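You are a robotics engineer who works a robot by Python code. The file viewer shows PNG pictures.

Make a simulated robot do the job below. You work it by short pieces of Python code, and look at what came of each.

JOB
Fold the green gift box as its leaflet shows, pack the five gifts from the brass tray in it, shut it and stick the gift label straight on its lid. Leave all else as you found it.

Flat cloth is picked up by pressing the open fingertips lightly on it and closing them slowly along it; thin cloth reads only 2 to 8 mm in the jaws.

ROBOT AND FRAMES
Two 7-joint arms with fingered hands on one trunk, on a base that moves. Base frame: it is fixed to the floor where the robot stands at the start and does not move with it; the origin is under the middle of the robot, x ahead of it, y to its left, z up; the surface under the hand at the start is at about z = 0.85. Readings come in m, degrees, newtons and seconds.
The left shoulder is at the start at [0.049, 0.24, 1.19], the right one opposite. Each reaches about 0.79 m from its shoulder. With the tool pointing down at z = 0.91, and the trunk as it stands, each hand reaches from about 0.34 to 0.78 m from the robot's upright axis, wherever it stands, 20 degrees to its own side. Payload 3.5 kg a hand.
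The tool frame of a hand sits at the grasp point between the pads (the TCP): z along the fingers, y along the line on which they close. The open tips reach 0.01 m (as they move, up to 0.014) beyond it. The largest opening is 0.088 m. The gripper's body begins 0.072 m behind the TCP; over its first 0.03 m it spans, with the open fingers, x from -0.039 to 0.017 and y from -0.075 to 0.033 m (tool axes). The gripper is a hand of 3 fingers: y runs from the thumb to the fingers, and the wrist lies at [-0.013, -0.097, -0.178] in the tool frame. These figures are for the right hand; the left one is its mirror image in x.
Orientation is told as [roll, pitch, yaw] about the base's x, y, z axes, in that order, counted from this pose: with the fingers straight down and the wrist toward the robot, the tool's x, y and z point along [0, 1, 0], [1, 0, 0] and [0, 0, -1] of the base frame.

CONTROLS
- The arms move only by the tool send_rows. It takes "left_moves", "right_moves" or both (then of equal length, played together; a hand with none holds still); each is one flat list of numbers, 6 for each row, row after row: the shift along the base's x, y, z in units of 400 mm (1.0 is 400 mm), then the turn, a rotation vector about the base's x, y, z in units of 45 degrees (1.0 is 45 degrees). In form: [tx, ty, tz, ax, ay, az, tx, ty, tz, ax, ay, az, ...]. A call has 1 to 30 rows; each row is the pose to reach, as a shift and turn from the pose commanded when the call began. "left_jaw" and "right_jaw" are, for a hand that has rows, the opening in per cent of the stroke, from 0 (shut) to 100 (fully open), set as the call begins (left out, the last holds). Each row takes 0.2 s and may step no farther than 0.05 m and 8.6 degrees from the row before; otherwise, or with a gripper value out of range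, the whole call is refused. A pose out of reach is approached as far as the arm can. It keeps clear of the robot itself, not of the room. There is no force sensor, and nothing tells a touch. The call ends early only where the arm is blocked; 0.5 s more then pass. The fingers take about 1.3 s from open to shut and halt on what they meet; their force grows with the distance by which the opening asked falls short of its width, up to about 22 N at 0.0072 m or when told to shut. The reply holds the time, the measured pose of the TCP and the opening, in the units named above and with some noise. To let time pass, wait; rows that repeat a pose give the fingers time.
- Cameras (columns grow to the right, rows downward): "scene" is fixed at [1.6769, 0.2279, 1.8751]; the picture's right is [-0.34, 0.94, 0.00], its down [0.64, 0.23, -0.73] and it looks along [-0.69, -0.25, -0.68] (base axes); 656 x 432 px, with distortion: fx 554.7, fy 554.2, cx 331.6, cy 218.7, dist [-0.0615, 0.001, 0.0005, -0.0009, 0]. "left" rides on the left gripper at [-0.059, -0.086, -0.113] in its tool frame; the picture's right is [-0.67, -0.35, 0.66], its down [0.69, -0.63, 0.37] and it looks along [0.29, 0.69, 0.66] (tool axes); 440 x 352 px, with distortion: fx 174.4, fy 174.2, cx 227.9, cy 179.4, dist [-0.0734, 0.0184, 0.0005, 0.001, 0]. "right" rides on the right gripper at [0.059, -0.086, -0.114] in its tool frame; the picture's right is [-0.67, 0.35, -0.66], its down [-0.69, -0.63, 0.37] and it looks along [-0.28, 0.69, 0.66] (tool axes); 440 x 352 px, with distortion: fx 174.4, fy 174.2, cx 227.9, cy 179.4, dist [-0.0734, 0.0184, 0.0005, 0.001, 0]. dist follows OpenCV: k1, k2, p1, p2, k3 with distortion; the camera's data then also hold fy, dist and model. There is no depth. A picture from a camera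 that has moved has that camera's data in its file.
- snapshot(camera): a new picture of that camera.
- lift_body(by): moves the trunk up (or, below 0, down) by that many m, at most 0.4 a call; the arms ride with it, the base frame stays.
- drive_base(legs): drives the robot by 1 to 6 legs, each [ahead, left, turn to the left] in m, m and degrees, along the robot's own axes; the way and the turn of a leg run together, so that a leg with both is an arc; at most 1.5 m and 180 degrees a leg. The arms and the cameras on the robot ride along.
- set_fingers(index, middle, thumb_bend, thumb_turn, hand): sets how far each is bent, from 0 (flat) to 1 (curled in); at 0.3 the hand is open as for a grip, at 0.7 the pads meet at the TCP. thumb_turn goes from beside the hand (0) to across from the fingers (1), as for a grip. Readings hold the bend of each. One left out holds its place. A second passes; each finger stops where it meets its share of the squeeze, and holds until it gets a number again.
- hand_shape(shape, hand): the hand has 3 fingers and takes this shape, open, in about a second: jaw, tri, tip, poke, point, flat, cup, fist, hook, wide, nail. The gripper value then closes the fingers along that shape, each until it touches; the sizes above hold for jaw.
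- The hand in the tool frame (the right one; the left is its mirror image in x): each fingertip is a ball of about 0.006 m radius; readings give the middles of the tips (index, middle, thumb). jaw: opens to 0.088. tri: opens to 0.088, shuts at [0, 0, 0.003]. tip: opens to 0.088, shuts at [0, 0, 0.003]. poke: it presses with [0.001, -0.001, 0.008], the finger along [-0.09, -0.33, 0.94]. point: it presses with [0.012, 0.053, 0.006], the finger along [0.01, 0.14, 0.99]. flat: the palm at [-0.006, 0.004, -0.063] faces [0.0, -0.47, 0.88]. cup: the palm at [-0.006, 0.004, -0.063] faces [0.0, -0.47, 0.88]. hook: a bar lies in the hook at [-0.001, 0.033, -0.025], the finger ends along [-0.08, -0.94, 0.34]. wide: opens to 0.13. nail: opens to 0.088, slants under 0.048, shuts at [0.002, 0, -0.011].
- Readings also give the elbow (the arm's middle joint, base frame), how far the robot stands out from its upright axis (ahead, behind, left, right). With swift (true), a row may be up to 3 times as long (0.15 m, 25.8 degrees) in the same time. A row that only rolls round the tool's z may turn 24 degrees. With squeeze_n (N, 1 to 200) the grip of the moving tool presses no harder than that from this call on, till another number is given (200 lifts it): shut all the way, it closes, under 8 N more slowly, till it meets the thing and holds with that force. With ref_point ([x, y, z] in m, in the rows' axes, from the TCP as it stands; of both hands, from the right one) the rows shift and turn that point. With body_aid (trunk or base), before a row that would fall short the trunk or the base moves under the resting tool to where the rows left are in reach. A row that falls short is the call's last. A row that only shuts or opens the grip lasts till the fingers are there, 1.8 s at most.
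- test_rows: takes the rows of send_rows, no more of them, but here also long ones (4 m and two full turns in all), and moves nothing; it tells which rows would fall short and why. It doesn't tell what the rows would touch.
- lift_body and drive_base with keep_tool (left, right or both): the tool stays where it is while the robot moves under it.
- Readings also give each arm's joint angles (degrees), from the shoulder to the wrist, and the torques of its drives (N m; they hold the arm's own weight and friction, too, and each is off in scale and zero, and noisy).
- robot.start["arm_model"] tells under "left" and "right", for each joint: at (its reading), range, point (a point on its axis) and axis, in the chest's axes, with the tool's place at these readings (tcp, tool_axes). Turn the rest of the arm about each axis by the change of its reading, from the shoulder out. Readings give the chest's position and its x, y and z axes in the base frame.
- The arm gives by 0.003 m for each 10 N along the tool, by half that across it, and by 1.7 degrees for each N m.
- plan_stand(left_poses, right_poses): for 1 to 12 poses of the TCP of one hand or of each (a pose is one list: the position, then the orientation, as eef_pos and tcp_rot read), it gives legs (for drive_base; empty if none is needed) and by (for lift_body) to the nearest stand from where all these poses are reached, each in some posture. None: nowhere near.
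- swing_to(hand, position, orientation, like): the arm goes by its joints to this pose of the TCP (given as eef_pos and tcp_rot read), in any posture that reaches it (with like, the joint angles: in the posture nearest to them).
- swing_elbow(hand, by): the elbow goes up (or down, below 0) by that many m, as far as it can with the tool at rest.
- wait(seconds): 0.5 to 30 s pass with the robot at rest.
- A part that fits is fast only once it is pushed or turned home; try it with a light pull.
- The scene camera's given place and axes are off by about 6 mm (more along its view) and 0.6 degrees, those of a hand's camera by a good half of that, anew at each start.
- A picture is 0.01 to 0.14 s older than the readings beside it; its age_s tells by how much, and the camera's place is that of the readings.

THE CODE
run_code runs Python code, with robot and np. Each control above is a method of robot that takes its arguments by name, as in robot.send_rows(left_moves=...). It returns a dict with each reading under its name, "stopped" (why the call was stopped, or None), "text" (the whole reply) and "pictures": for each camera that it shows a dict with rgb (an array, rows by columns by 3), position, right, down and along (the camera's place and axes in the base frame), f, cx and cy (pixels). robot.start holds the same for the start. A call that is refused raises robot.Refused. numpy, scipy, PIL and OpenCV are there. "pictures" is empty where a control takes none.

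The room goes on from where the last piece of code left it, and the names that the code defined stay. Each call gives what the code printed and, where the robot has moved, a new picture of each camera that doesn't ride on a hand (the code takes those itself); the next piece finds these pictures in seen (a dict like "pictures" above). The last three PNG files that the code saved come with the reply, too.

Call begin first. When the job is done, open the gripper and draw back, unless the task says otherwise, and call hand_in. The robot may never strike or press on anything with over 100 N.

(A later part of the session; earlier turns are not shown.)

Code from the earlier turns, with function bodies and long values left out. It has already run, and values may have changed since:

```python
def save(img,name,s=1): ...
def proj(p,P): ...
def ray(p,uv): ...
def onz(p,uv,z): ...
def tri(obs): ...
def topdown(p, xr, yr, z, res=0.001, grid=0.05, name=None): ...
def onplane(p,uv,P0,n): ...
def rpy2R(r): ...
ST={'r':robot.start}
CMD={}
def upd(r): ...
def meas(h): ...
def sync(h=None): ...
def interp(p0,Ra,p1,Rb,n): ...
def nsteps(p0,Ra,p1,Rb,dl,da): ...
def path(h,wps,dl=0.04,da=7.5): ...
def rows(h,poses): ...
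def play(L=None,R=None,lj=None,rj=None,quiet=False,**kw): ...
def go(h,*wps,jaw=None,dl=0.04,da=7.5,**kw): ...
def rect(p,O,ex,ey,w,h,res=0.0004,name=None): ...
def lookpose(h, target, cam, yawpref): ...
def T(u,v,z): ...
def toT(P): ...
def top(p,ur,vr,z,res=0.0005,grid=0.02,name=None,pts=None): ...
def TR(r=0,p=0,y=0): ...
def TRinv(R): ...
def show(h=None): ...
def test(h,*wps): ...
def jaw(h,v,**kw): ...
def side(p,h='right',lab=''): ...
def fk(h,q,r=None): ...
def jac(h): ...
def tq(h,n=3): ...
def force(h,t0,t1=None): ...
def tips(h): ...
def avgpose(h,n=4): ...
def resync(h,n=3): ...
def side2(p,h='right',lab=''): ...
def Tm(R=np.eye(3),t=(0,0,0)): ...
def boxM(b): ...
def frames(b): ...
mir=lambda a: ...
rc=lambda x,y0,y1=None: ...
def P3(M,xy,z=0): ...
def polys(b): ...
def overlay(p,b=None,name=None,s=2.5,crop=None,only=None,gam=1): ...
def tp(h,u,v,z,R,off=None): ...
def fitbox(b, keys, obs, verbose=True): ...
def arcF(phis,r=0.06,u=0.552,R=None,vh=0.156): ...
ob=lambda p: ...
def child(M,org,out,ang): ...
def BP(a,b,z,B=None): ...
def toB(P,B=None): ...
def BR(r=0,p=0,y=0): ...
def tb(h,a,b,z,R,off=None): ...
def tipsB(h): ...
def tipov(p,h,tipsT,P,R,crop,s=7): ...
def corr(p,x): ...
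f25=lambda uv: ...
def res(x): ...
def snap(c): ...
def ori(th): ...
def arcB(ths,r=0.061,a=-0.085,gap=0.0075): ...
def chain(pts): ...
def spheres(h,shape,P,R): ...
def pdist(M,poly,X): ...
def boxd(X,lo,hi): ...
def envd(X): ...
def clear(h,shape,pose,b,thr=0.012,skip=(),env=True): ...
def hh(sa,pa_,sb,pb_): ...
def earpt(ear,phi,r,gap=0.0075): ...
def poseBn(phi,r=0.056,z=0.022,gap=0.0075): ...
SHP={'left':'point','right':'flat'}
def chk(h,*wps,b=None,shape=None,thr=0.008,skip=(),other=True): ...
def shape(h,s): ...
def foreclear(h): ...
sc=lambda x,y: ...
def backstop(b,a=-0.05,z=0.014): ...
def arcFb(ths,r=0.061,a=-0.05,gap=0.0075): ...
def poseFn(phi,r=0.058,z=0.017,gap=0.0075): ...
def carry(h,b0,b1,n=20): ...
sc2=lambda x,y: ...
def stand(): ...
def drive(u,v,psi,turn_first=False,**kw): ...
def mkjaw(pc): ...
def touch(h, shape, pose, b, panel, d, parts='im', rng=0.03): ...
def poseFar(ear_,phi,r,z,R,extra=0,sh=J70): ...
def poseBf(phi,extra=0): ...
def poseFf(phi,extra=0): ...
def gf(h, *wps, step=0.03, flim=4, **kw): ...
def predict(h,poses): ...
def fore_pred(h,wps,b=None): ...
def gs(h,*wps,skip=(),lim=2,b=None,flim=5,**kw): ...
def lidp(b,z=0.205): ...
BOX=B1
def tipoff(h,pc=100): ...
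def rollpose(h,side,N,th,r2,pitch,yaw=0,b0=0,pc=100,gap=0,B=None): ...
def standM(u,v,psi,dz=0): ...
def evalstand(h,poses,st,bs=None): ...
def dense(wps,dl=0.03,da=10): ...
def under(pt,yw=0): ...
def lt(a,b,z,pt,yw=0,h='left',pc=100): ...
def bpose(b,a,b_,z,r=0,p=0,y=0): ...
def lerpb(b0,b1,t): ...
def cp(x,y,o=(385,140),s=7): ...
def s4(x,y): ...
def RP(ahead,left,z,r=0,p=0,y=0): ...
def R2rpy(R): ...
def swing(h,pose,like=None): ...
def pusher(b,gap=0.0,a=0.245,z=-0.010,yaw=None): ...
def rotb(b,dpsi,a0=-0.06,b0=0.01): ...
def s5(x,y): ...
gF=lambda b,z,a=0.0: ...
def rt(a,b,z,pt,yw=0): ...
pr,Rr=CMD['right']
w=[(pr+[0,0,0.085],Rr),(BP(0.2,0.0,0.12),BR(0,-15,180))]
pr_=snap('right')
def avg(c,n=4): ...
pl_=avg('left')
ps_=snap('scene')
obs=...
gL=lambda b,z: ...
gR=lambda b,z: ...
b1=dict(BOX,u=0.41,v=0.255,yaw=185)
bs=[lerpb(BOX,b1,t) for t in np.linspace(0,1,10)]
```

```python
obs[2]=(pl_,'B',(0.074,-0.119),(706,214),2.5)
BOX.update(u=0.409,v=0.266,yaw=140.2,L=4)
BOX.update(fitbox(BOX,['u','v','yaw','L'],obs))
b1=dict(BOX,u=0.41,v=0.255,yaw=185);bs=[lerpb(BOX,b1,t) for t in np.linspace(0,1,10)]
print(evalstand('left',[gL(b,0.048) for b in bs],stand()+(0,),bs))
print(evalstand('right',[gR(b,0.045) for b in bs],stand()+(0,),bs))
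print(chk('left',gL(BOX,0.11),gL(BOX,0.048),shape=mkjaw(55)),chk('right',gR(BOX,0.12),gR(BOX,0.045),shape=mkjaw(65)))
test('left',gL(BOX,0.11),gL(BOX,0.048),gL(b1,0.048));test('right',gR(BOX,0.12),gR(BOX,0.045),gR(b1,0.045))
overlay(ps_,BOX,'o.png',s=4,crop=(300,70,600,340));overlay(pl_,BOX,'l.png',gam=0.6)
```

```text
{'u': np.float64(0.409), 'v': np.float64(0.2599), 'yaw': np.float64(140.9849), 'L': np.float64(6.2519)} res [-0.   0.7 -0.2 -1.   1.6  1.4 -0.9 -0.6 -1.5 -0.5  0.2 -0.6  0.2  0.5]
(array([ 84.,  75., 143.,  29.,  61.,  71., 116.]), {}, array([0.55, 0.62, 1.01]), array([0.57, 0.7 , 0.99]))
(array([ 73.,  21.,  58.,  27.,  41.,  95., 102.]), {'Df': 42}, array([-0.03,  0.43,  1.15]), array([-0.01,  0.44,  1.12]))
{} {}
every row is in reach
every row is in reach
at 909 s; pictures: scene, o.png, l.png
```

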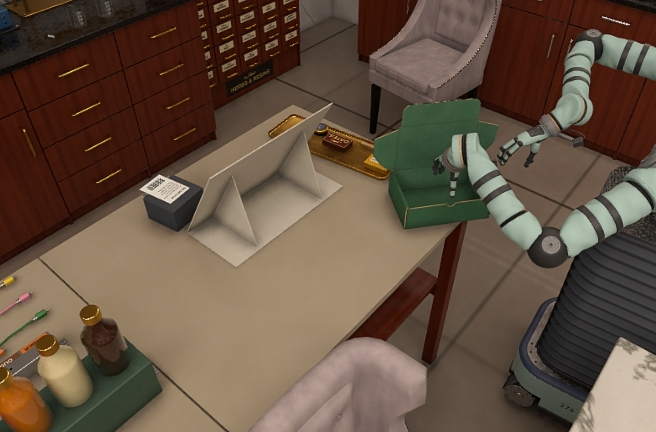

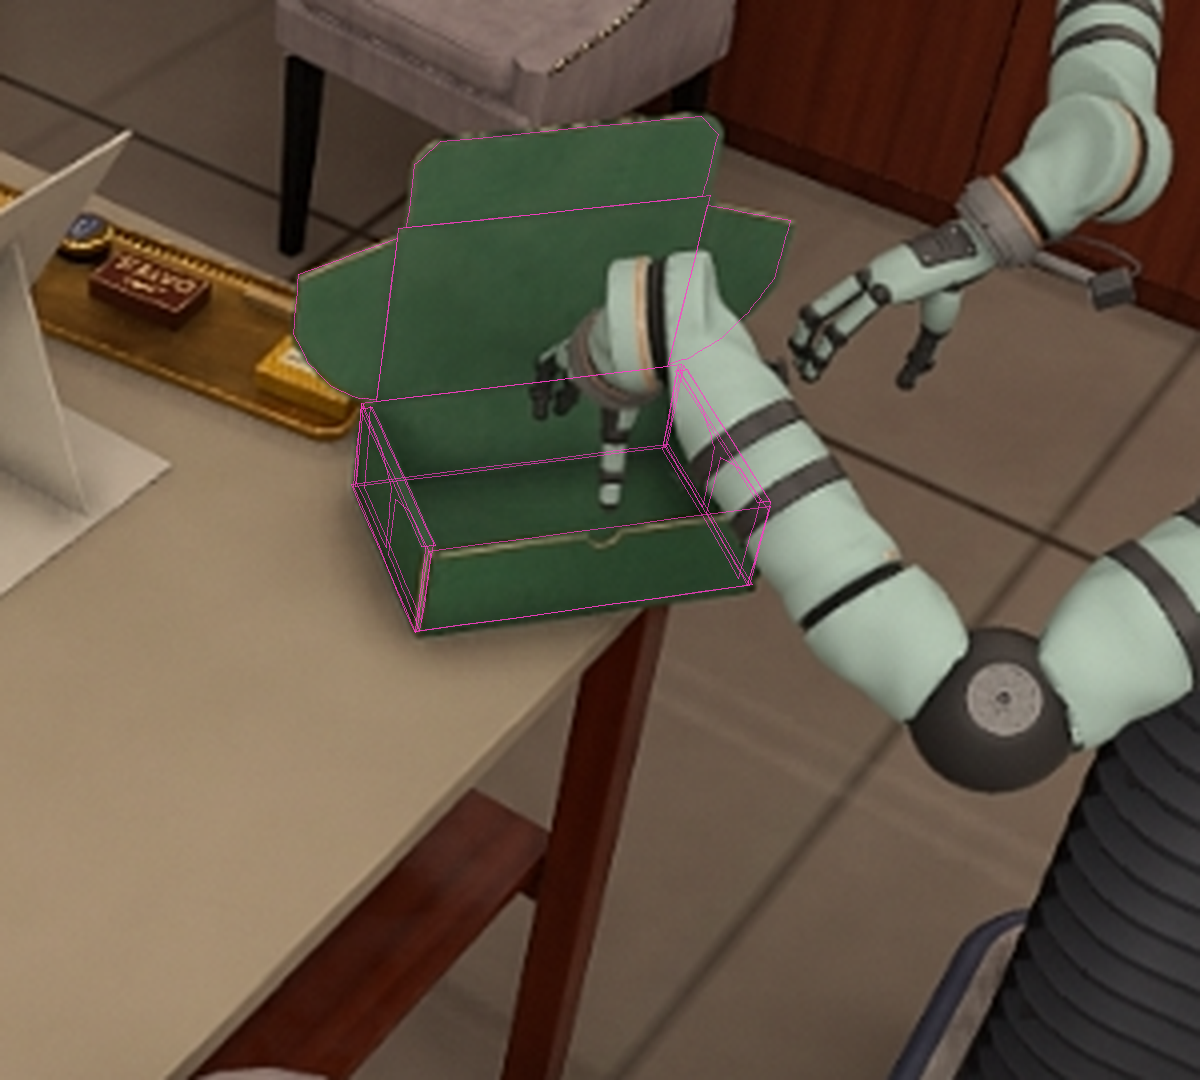

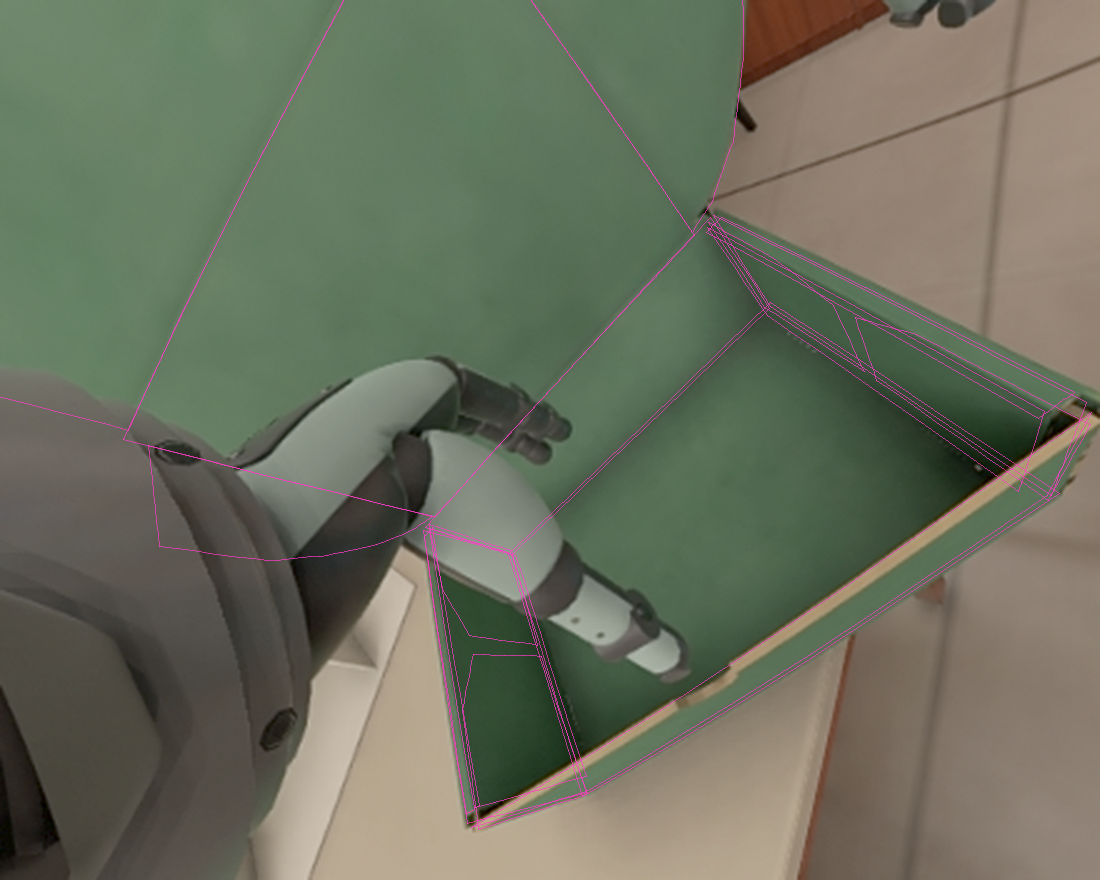

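```python
jaw('left',55);SHP['left']=mkjaw(55);jaw('right',65);SHP['right']=mkjaw(65)
gs('left',gL(BOX,0.11),gL(BOX,0.048));gs('right',gR(BOX,0.12),gR(BOX,0.045))
def jaw2(l,r,**kw): return play(L=[CMD['left']],R=[CMD['right']],lj=l,rj=r,quiet=True,**kw)
jaw2(0,0,squeeze_n=10);upd(robot.wait(seconds=1.0));SHP['left']=SHP['right']='shut';print(ST['r']['left_width'],ST['r']['right_width'])
def carry2(b1,n=16):
    ok=play(L=carry('left',BOX,b1,n),R=carry('right',BOX,b1,n));BOX.update(b1);return ok
carry2(b1)
ps_=snap('scene');overlay(ps_,BOX,'o.png',s=4,crop=(300,70,600,340))
```

```text
left uvz [0.5133 0.2777 0.8995] rpy [   0.     0.1 -128.9] w 0.0472 err [-0.2  0.  -1.5] q [ 34  51  -2  79 102 -94 -11] elb [0.55 0.63 1.01]
right uvz [0.3296 0.35   0.8962] rpy [ -0.2   0.3 -39.1] w 0.0586 err [-1.1  0.8 -1.8] q [ 98   6 -89  73  76 -57  71] elb [-0.03  0.43  1.16]
0.0 0.0025
left uvz [0.473  0.3387 0.9013] rpy [ -0.1  -0.3 -85.3] w 0.0 err [ 0.2 -1.6  0.3] q [ 18  53  -2 116  70 -94  56] elb [0.56 0.7  0.99]
right uvz [0.2895 0.2639 0.8991] rpy [0.  0.1 5.1] w 0.0039 err [-2.2 -0.9  1.1] q [ 88   0 -64  32 120 -69 -33] elb [-0.01  0.44  1.11]
at 923 s; pictures: scene, o.png
```

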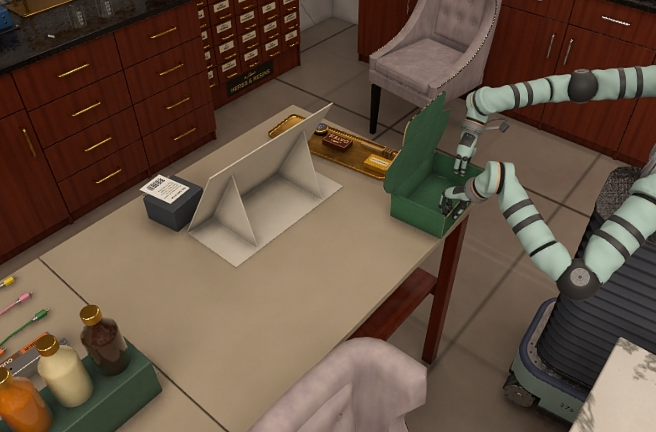

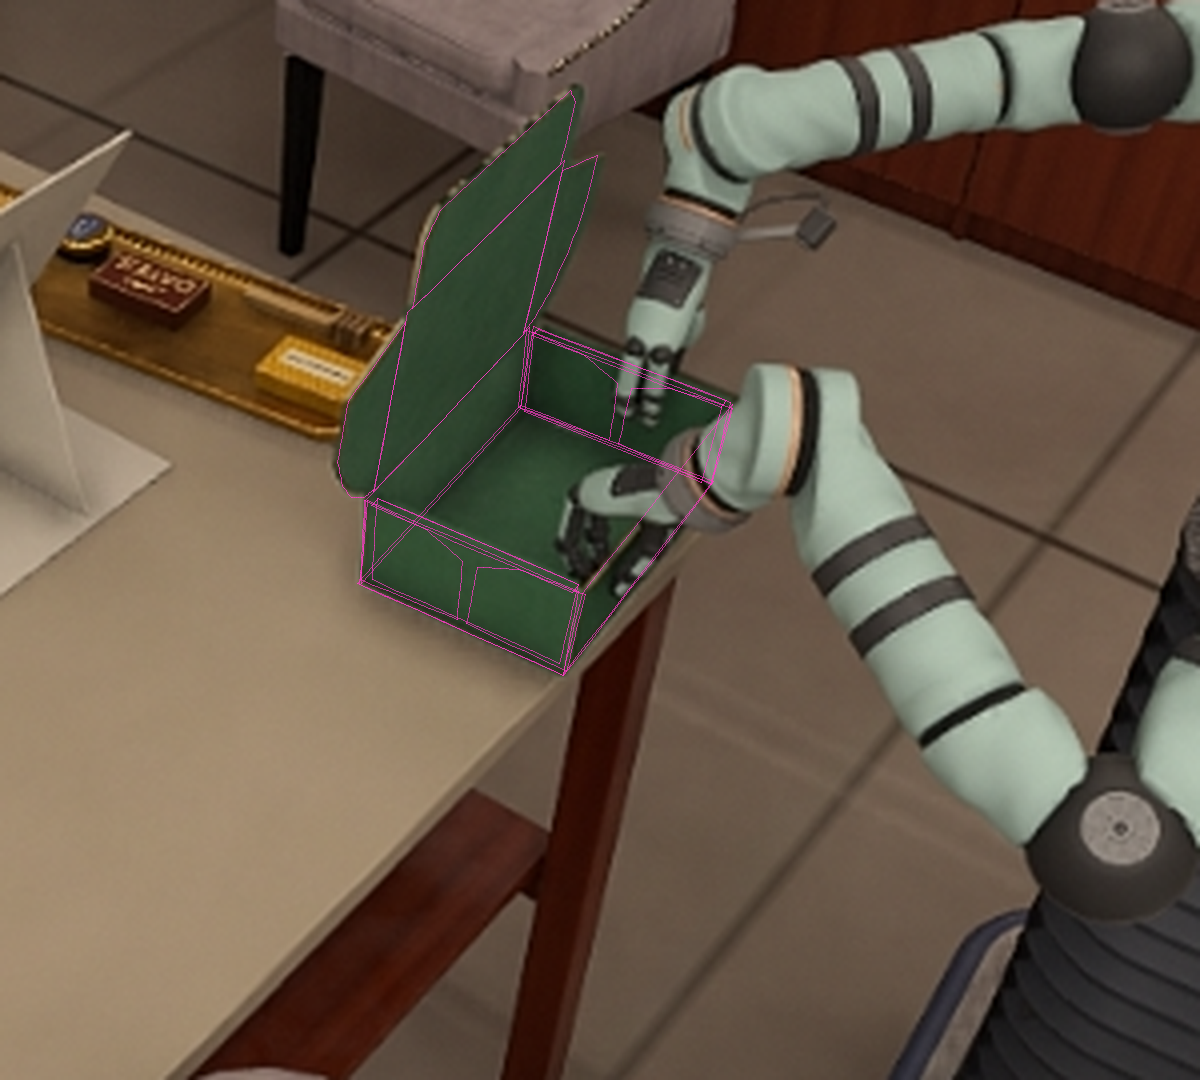

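```python
def orbit(dpsi,rad=None,n=3,keep='both'):
    u0,v0,p0=stand();c=np.array([BOX['u'],BOX['v']]);d=np.array([u0,v0])-c;r0=np.linalg.norm(d);a0=np.arctan2(d[1],d[0])
    for i in range(1,n+1):
        t=i/n;a=a0+np.radians(dpsi)*t;rr=r0+((rad or r0)-r0)*t;q=c+rr*np.array([np.cos(a),np.sin(a)])
        u,v,ps=stand();dp=p0+dpsi*t-ps;am=np.radians(ps+dp/2);dd=q-[u,v]
        r=upd(robot.drive_base(legs=[[float(dd@[np.cos(am),np.sin(am)]),float(dd@[-np.sin(am),np.cos(am)]),float(dp)]],keep_tool=keep))
        print(r['stopped'],np.round(stand(),3),q.round(3),[(toT(meas(h)[0]-CMD[h][0])*1000).round(1) for h in ('left','right')],foreclear('left'),foreclear('right'))
        if r['stopped']:break
    upd(robot.wait(seconds=0.5));show();sync()
orbit(44,0.60)
b1=dict(BOX,u=0.405,v=0.255,yaw=227);bs=[lerpb(BOX,b1,(i+1)/10) for i in range(10)]
print(evalstand('left',carry('left',BOX,b1,10),stand()+(0,),bs))
print(evalstand('right',carry('right',BOX,b1,10),stand()+(0,),bs))
ps_=snap('scene');overlay(ps_,BOX,'o.png',s=4,crop=(300,70,600,340))
```

```text
None [ -0.038   0.683 -71.   ] [-0.039  0.688] [array([-0.7, -1.8,  0.8]), array([-3.1,  0.9,  0. ])] {} {'Df': 45}
None [ -0.122   0.555 -56.2  ] [-0.123  0.555] [array([-2.8, -2.1,  0.3]), array([-3.9,  0. , -1.8])] {} {'Df': 46}
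None [ -0.173   0.408 -41.8  ] [-0.17   0.407] [array([-3.9, -2.9,  0.1]), array([-5. ,  1.9, -0.3])] {} {'Df': 47}
left uvz [0.4689 0.3369 0.9012] rpy [ -0.1  -0.  -84.8] w 0.0 err [-3.9 -3.3  0.2] q [ 30  54  -3  88 102 -91  -6] elb [0.28 0.63 1.01]
right uvz [0.2866 0.266  0.8977] rpy [0.1 0.3 5. ] w 0.0038 err [-5.1  1.3 -0.3] q [ 96  10 -88  83  72 -61  78] elb [-0.01  0.05  1.16]
(array([ 81.,  78., 143.,  22.,  65.,  70., 112.]), {}, array([0.27, 0.65, 1.01]), array([0.24, 0.69, 1.  ]))
(array([ 74.,  35.,  59.,  57.,  47., 105., 102.]), {'Df': 45}, array([-0.01,  0.04,  1.16]), array([-0.03,  0.03,  1.12]))
at 935 s; pictures: scene, o.png
```

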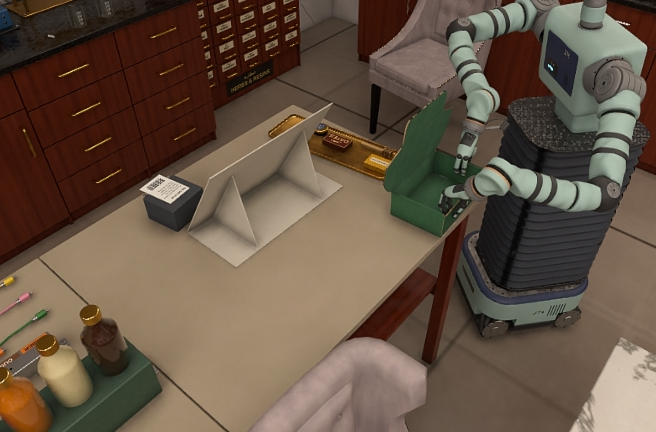

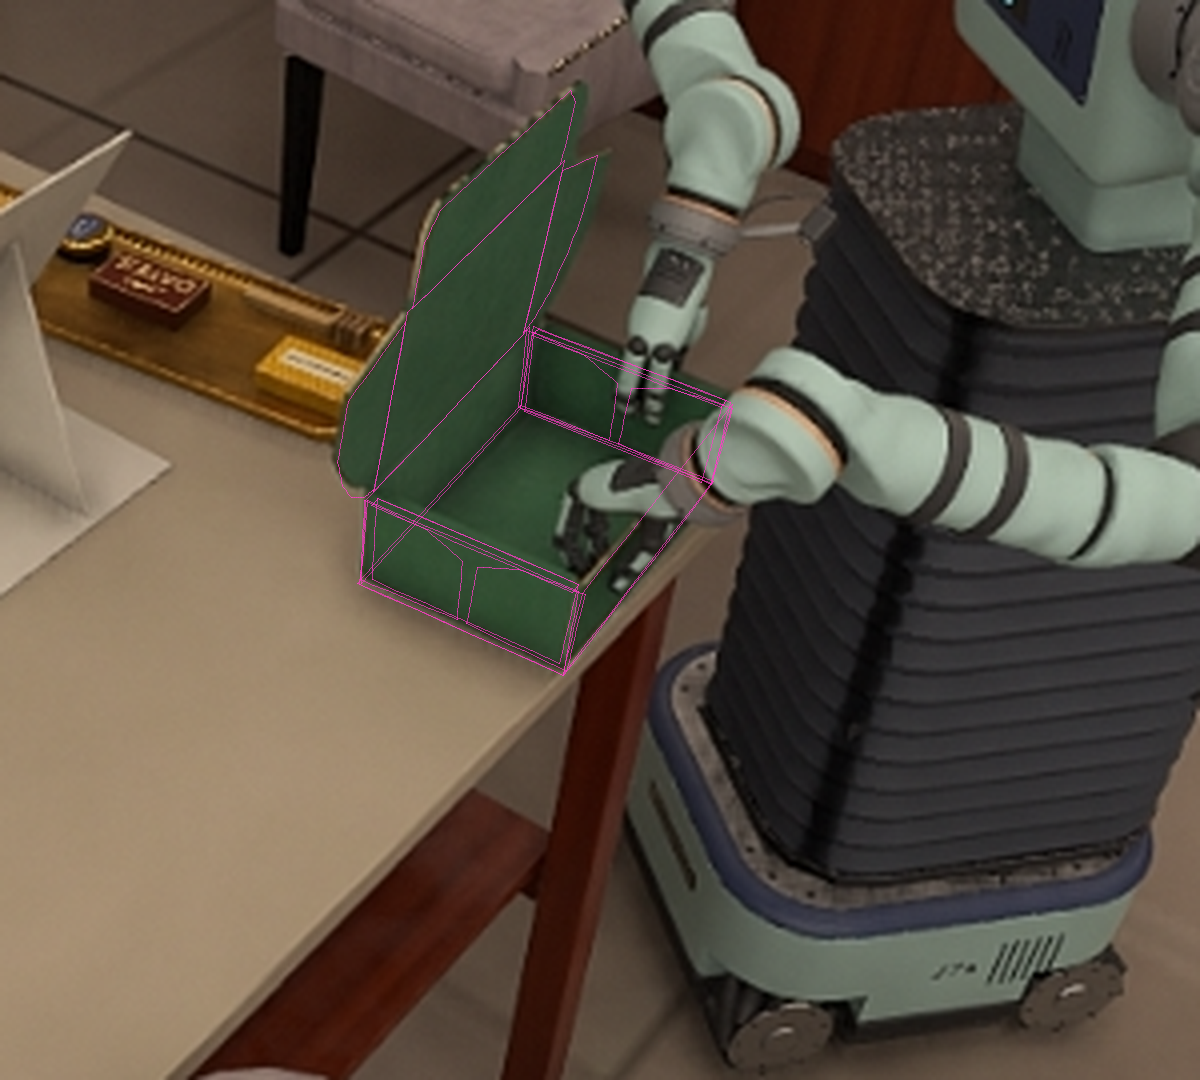

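```python
BOX['u']-=0.004;BOX['v']-=0.001
b1=dict(BOX,u=0.405,v=0.255,yaw=227);carry2(b1)
orbit(34,0.58)
BOX['u']-=0.002;BOX['v']-=0.002
for tg in (dict(u=0.39,v=0.235,yaw=265),):
    b1=dict(BOX,**tg);bs=[lerpb(BOX,b1,(i+1)/10) for i in range(10)]
    print(evalstand('left',carry('left',BOX,b1,10),stand()+(0,),bs))
    print(evalstand('right',carry('right',BOX,b1,10),stand()+(0,),bs),clear('right','shut',carry('right',BOX,b1,10)[-1],b1,0.03,skip=('X','X1','X2','Ff','Bf')))
ps_=snap('scene');overlay(ps_,BOX,'o.png',s=4,crop=(300,70,600,340))
```

```text
left uvz [0.3977 0.3582 0.9015] rpy [ -0.1   0.1 -42.8] w 0.0 err [ 1.5 -0.5  0.3] q [ 14  56  -3 122  71 -94  59] elb [0.24 0.69 1.  ]
right uvz [0.3095 0.1836 0.8979] rpy [ 0.3  0.3 47. ] w 0.0039 err [ 1.3 -0.5  0.2] q [ 86  12 -73  58 115 -61 -17] elb [-0.02  0.03  1.11]
None [ -0.186   0.287 -30.   ] [-0.186  0.291] [array([ 0.3,  1.7, -0.3]), array([2. , 1.7, 0.5])] {} {'Df': 44}
None [ -0.176   0.18  -19.3  ] [-0.176  0.175] [array([ 0.9,  1.4, -0.4]), array([1.9, 1.5, 0.3])] {} {'Df': 43}
None [-0.142  0.066 -7.7  ] [-0.143  0.065] [array([ 0.9,  3.1, -0.4]), array([ 0.1,  2.5, -0.8])] {} {'Df': 44}
left uvz [0.3972 0.3613 0.9009] rpy [  0.    0.1 -42.4] w 0.0 err [ 1.   2.6 -0.3] q [ 21  58  -2 101  96 -85   7] elb [0.07 0.53 1.01]
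right uvz [0.3085 0.1853 0.8969] rpy [ 0.5  0.6 47.5] w 0.0039 err [ 0.2  1.3 -0.8] q [ 95  14 -88  88  74 -55  67] elb [ 0.2  -0.17  1.15]
(array([ 77.,  81., 139.,  12.,  71.,  63.,  96.]), {}, array([0.06, 0.53, 1.01]), array([0.03, 0.53, 1.  ]))
(array([ 75.,  39.,  59.,  57.,  46., 105., 113.]), {'Df': 40}, array([ 0.2 , -0.18,  1.15]), array([ 0.19, -0.2 ,  1.12])) [('t', 'tray', 29)]
at 949 s; pictures: scene, o.png
```

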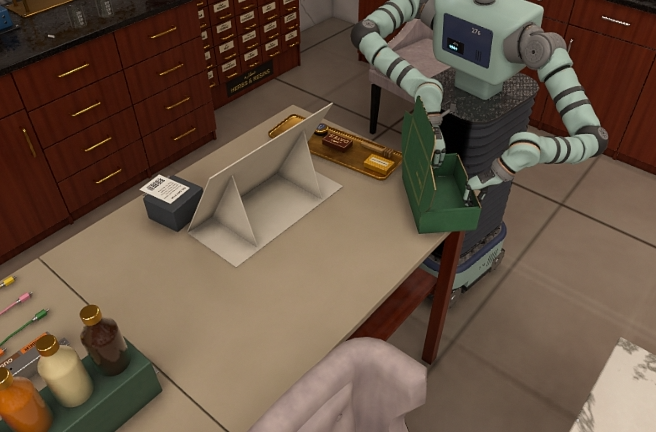

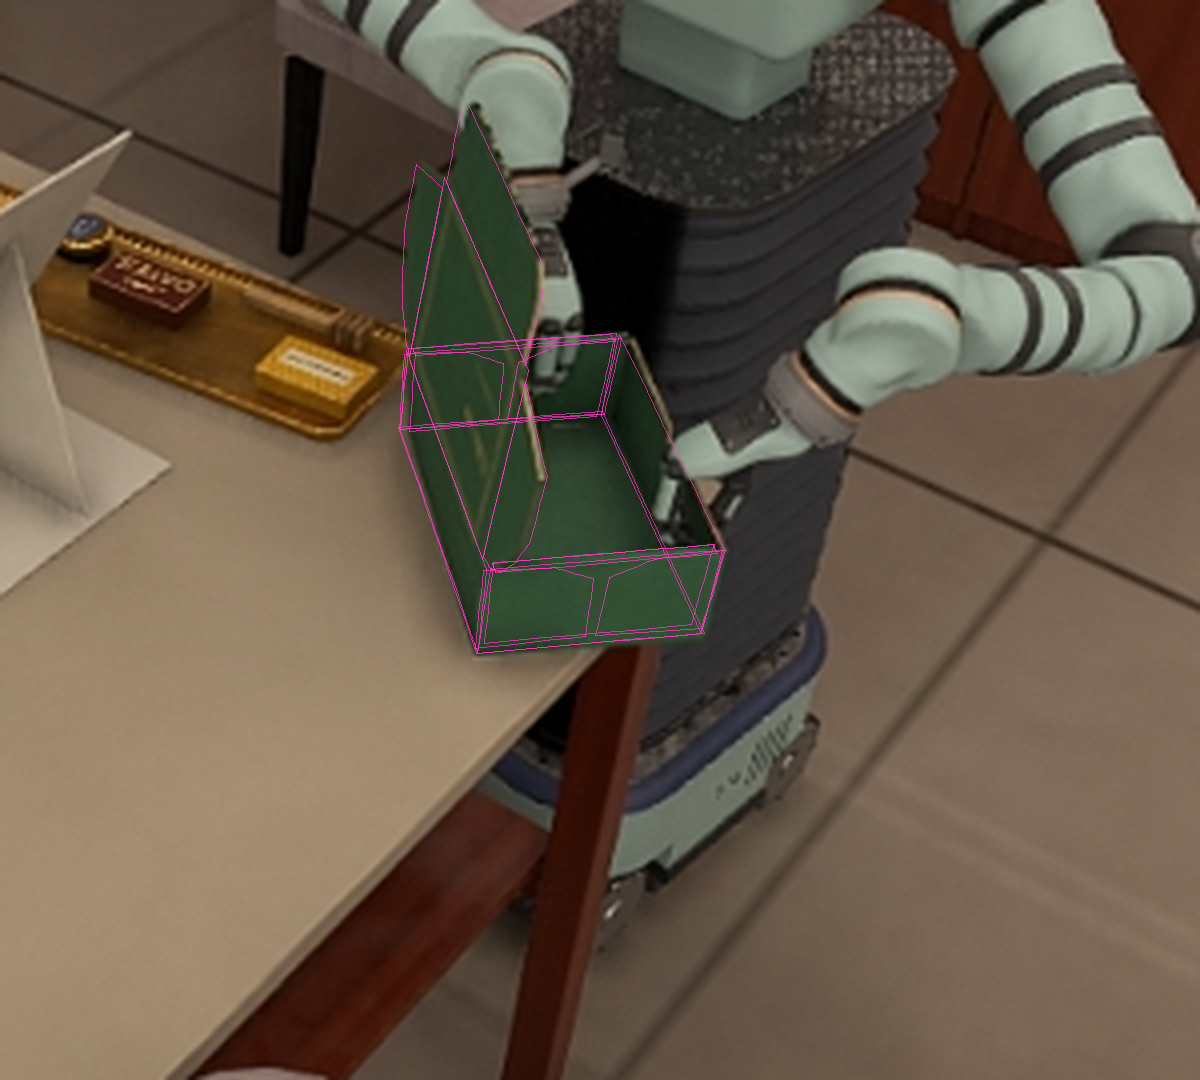

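```python
carry2(dict(BOX,u=0.395,v=0.25,yaw=245),8)
carry2(dict(BOX,u=0.385,v=0.238,yaw=265),8)
jaw2(50,55,squeeze_n=200);upd(robot.wait(seconds=0.8));SHP['left']=mkjaw(50);SHP['right']=mkjaw(55);sync()
(pl,Rl),(pr,Rr)=CMD['left'],CMD['right']
play(L=path('left',[(pl+[0,0,0.07],Rl)],0.02),R=path('right',[(pr+[0,0,0.07],Rr)],0.02))
ps_=snap('scene');pl_=snap('left');pr_=snap('right');overlay(ps_,BOX,'o.png',s=4,crop=(260,70,560,340));overlay(pl_,BOX,'l.png',gam=0.7);overlay(pr_,BOX,'r.png',gam=0.7)
```

```text
left uvz [0.3552 0.3513 0.9009] rpy [ -0.1   0.2 -24.2] w 0.0 err [-0.8  0.1  0. ] q [ 12  60  -1 118  81 -84  37] elb [0.03 0.54 1.01]
right uvz [0.3267 0.1567 0.8973] rpy [ 0.4  0.3 65.5] w 0.0038 err [0.7 0.3 0.4] q [ 92  20 -86  84  91 -47  26] elb [ 0.19 -0.2   1.15]
left uvz [0.3122 0.319  0.9008] rpy [-0.3  0.3 -4.6] w 0.0 err [-1.6 -0.8 -0.1] q [  11   58   -6  133   68 -100   75] elb [0.03 0.54 1.  ]
right uvz [0.3511 0.1275 0.8977] rpy [ 0.6  0.2 85.6] w 0.004 err [-1.1  1.   0.8] q [ 85  19 -75  70 116 -60 -17] elb [ 0.19 -0.2   1.11]
left uvz [0.313  0.3178 0.9717] rpy [-0.2  0.3 -4.6] w 0.0438 err [ 0.8 -1.3  0.8] q [  18   67   -2  136   85 -108   84] elb [0.05 0.55 1.05]
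right uvz [0.3527 0.1282 0.9673] rpy [ 0.2  0.5 85.4] w 0.0476 err [ 1.5  0.8 -0.5] q [ 93  22 -74  73 122 -64 -12] elb [ 0.19 -0.21  1.16]
at 958 s; pictures: scene, o.png, l.png, r.png
```

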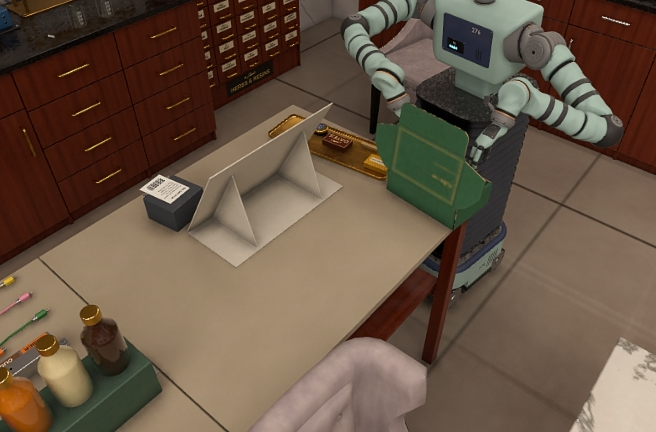

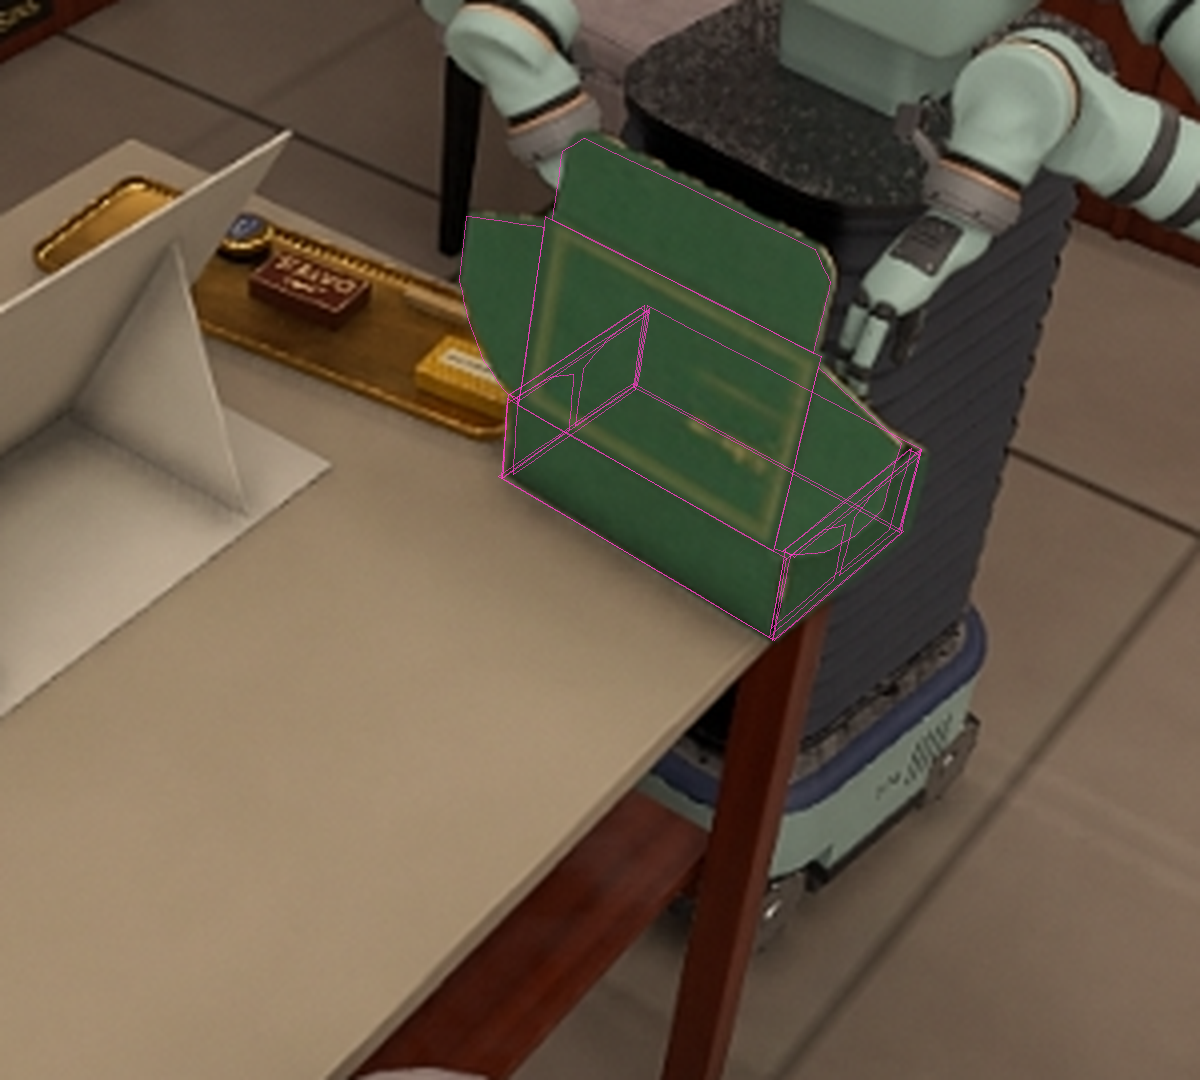

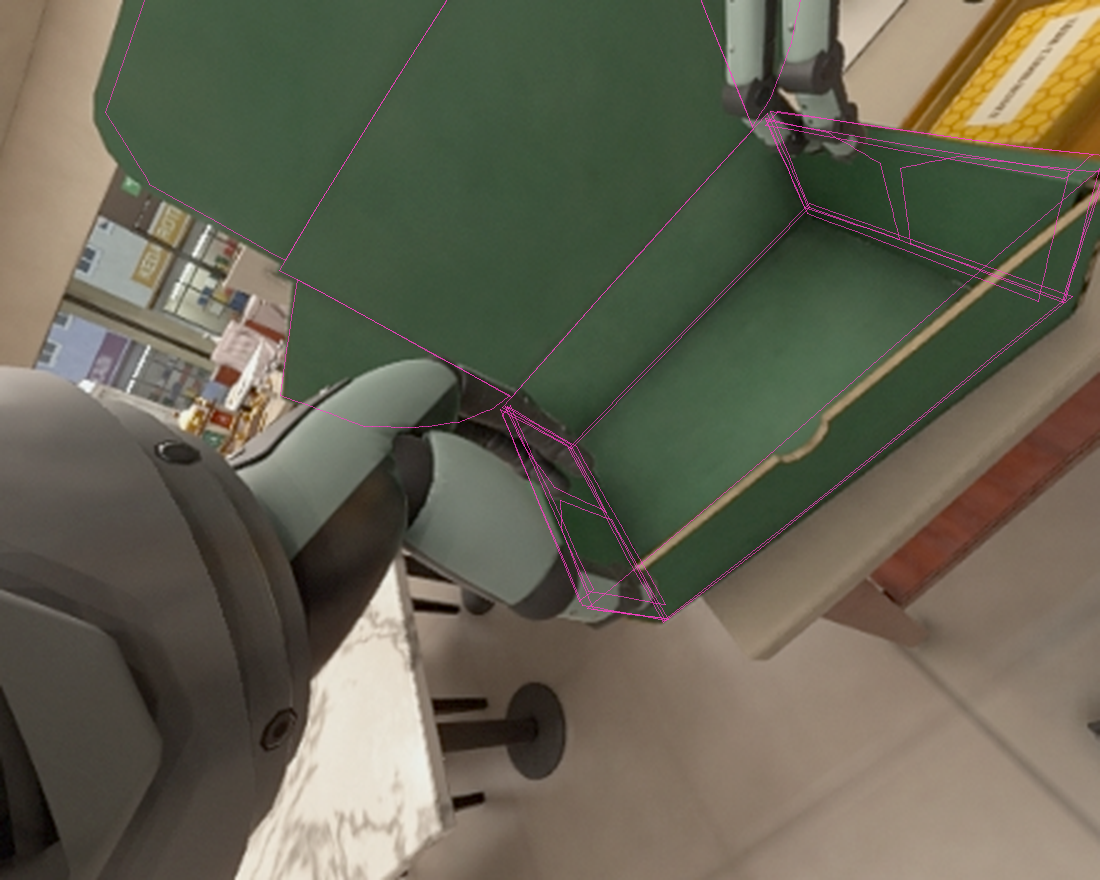

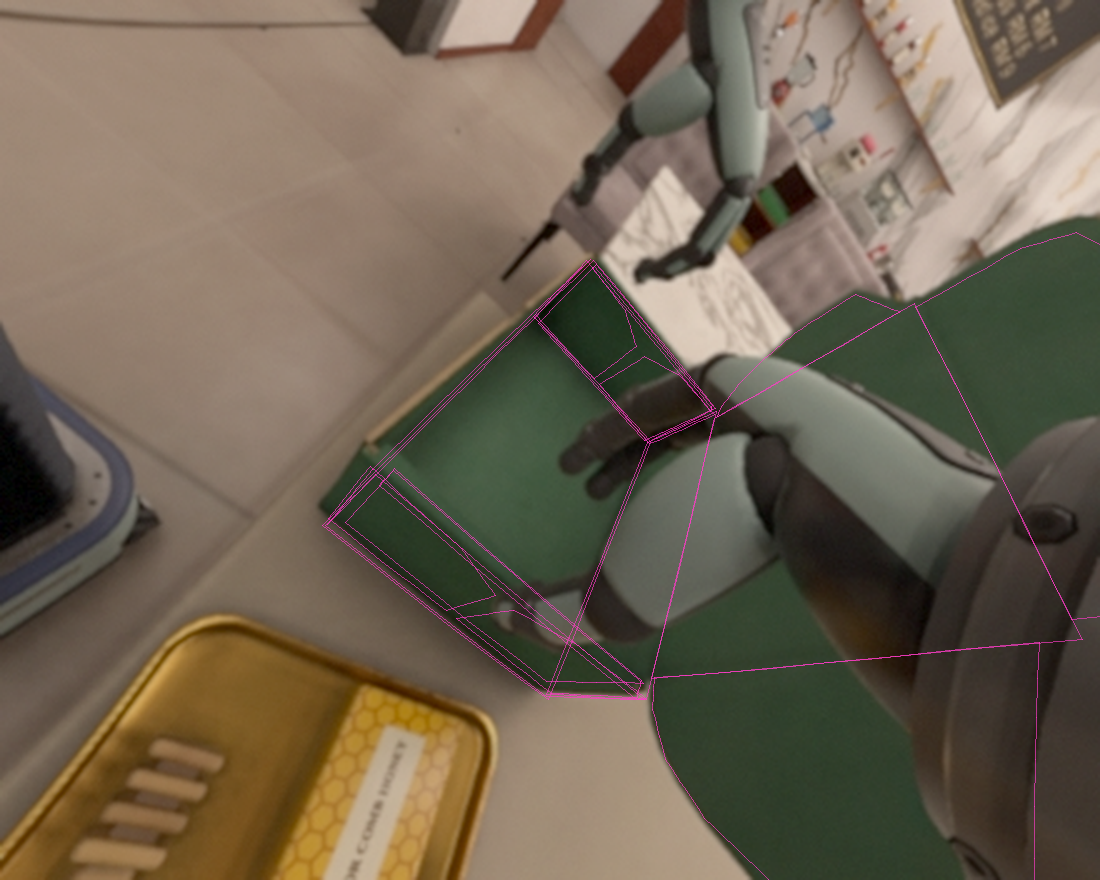

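```python
jaw('right',100);SHP['right']='jaw'
w=[(T(0.35,0.06,1.0),TR(0,5,50)),(T(0.36,-0.04,0.99),TR(0,15,10))]
gs('right',*w);G=[avg('right',2)]
gs('right',(T(0.36,-0.17,0.98),TR(0,15,5)));G.append(avg('right',2))
gs('right',(T(0.36,-0.29,0.98),TR(0,15,0)));G.append(avg('right',2))
for i,g in enumerate(G): save(g['rgb'],'g%d.png'%i,2.5)
```

```text
right uvz [ 0.3618 -0.0395  0.9894] rpy [ 0.1 15.5 10. ] w 0.0813 err [ 1.8  0.5 -0.6] q [ 112   44 -100   96  107  -67   78] elb [ 0.16 -0.29  1.28]
right uvz [ 0.3609 -0.1712  0.9804] rpy [-0.3 15.1  4.9] w 0.0813 err [ 0.9 -1.2  0.4] q [ 107   62 -102  101  105  -64   69] elb [ 0.11 -0.37  1.27]
right uvz [ 0.36   -0.2902  0.9799] rpy [-0.  15.2  0.3] w 0.0813 err [-0.  -0.2 -0.1] q [ 104   75 -103   97  110  -62   53] elb [ 0.06 -0.42  1.26]
at 973 s; pictures: scene, g0.png, g1.png, g2.png
```

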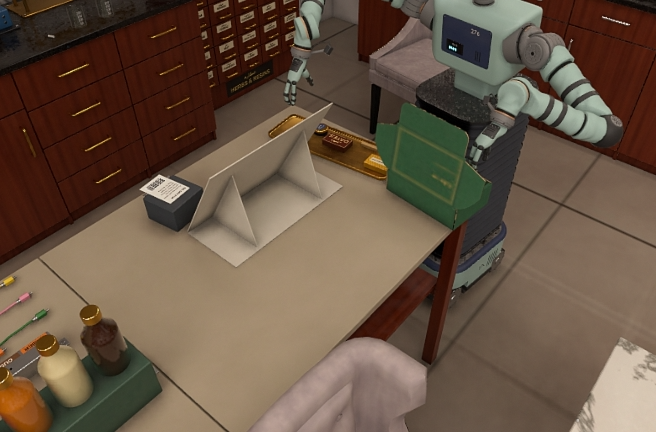

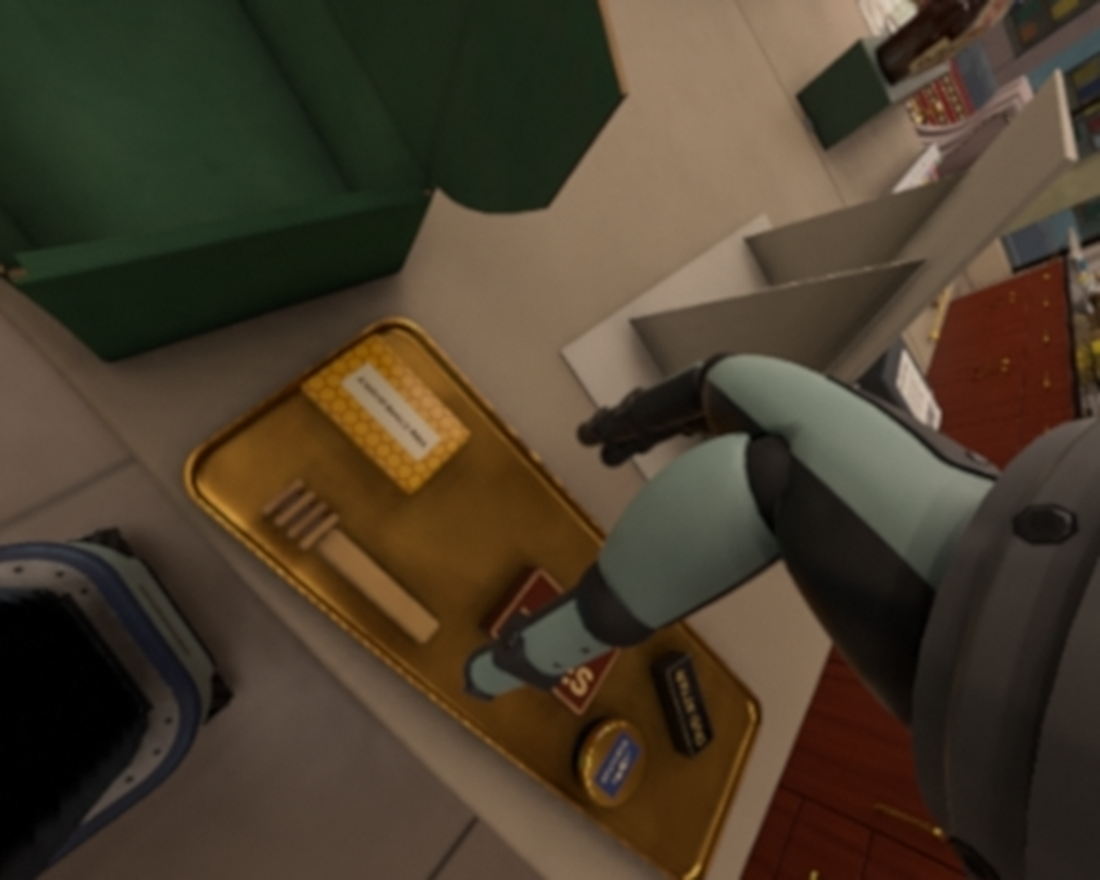

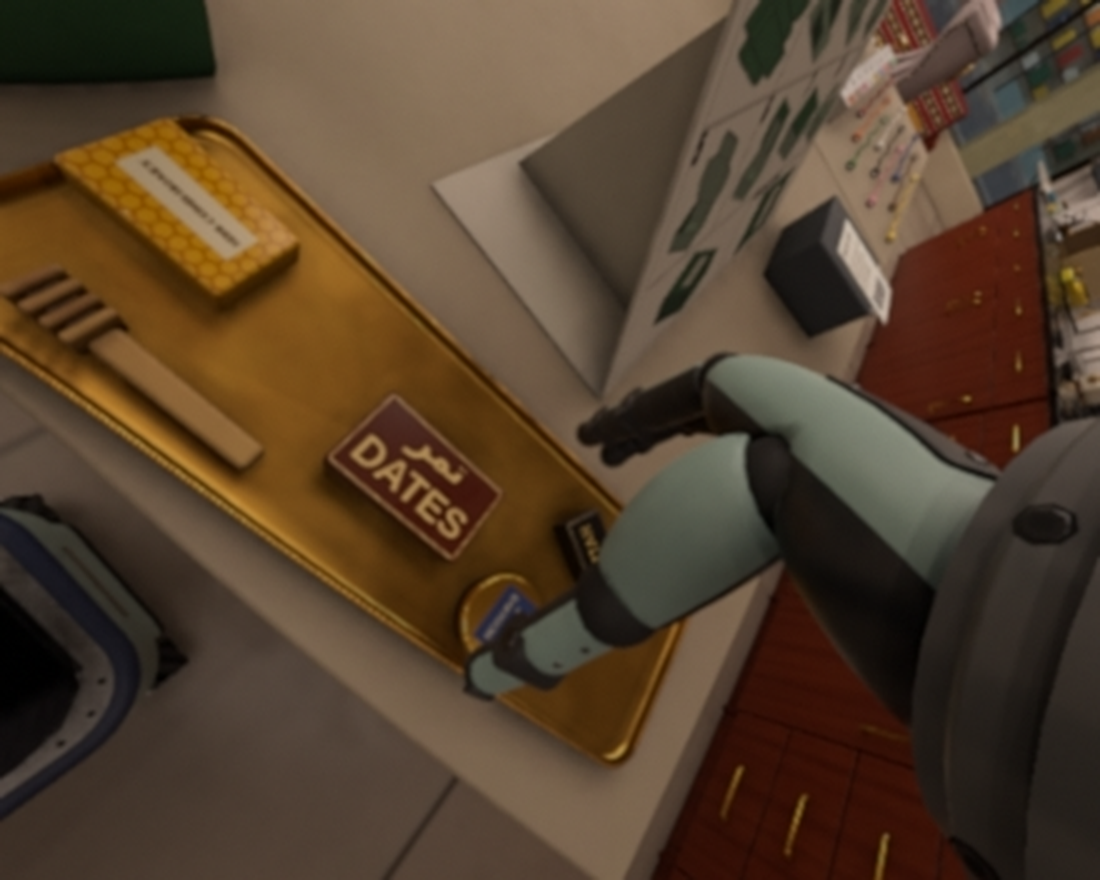

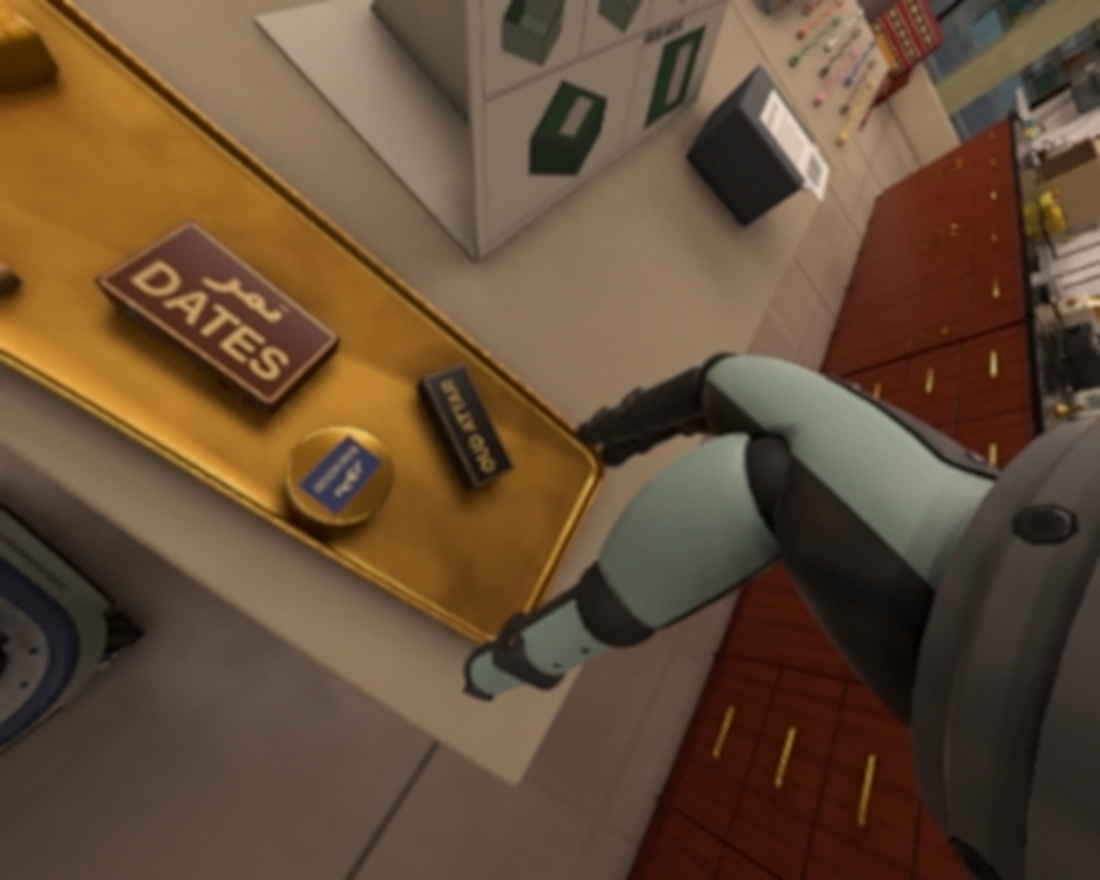

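```python
def tr3(*ob):
    A=np.zeros((3,3));B=np.zeros(3)
    for p,px in ob:
        d=ray(p,np.array(px)/2.5-0.5);d=d/np.linalg.norm(d);M=np.eye(3)-np.outer(d,d);A+=M;B+=M@p['position']
    X=np.linalg.solve(A,B);e=[np.linalg.norm(proj(p,X)-(np.array(px)/2.5-0.5)) for p,px in ob]
    return toT(X),max(e)
D={'honey':[((0,(302,386)),(1,(55,157))),((0,(376,333)),(1,(168,118))),((0,(469,434)),(1,(298,243))),((0,(409,492)),(1,(218,296)))],
'dates':[((1,(395,396)),(2,(190,222))),((1,(501,492)),(2,(338,341))),((1,(451,561)),(2,(271,407))),((1,(328,459)),(2,(97,282)))],
'tin':[((0,(613,762)),(2,(339,475)))],
'oud':[((0,(661,657)),(2,(421,380))),((0,(689,654)),(2,(463,365))),((0,(712,740)),(2,(511,468))),((0,(692,754)),(2,(475,488)))],
'dip':[((0,(440,624)),(1,(263,452))),((0,(424,643)),(1,(240,469))),((0,(300,480)),(1,(60,267))),((0,(264,511)),(1,(2,292)))],
'tray':[((0,(390,320)),(1,(205,118))),((0,(697,875)),(1,(615,760)))]}
GP={}
for k,v in D.items():
    P=[tr3(*[(G[i],px) for i,px in o]) for o in v];GP[k]=np.array([p for p,e in P]);print(k,GP[k].round(4).tolist(),[round(e,1) for p,e in P])
top(G[0],(0.25,0.47),(-0.36,0.14),0.872,name='t0.png');top(G[1],(0.25,0.47),(-0.36,0.14),0.872,name='t1.png');top(G[2],(0.25,0.47),(-0.36,0.14),0.872,name='t2.png');
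```

```text
honey [[0.3503, 0.0707, 0.8743], [0.3998, 0.0771, 0.874], [0.4085, 0.0004, 0.8723], [0.3599, -0.0054, 0.8708]] [np.float64(0.4), np.float64(0.4), np.float64(0.2), np.float64(0.3)]
dates [[0.3895, -0.0931, 0.8771], [0.4006, -0.1732, 0.8676], [0.3515, -0.1787, 0.8698], [0.343, -0.0973, 0.8755]] [np.float64(0.6), np.float64(0.9), np.float64(0.7), np.float64(0.9)]
tin [[0.3478, -0.2237, 0.8684]] [np.float64(0.5)]
oud [[0.4232, -0.2168, 0.8598], [0.4407, -0.228, 0.8718], [0.4127, -0.2905, 0.8719], [0.392, -0.282, 0.8685]] [np.float64(2.0), np.float64(0.1), np.float64(0.3), np.float64(1.3)]
dip [[0.3274, -0.0746, 0.8627], [0.3148, -0.0751, 0.865], [0.3216, 0.0325, 0.8698], [0.3011, 0.0296, 0.8713]] [np.float64(0.6), np.float64(0.5), np.float64(0.1), np.float64(0.6)]
tray [[0.4195, 0.0844, 0.8597], [0.3381, -0.3522, 0.8614]] [np.float64(1.5), np.float64(1.9)]
at 973 s; pictures: t0.png, t1.png, t2.png
```

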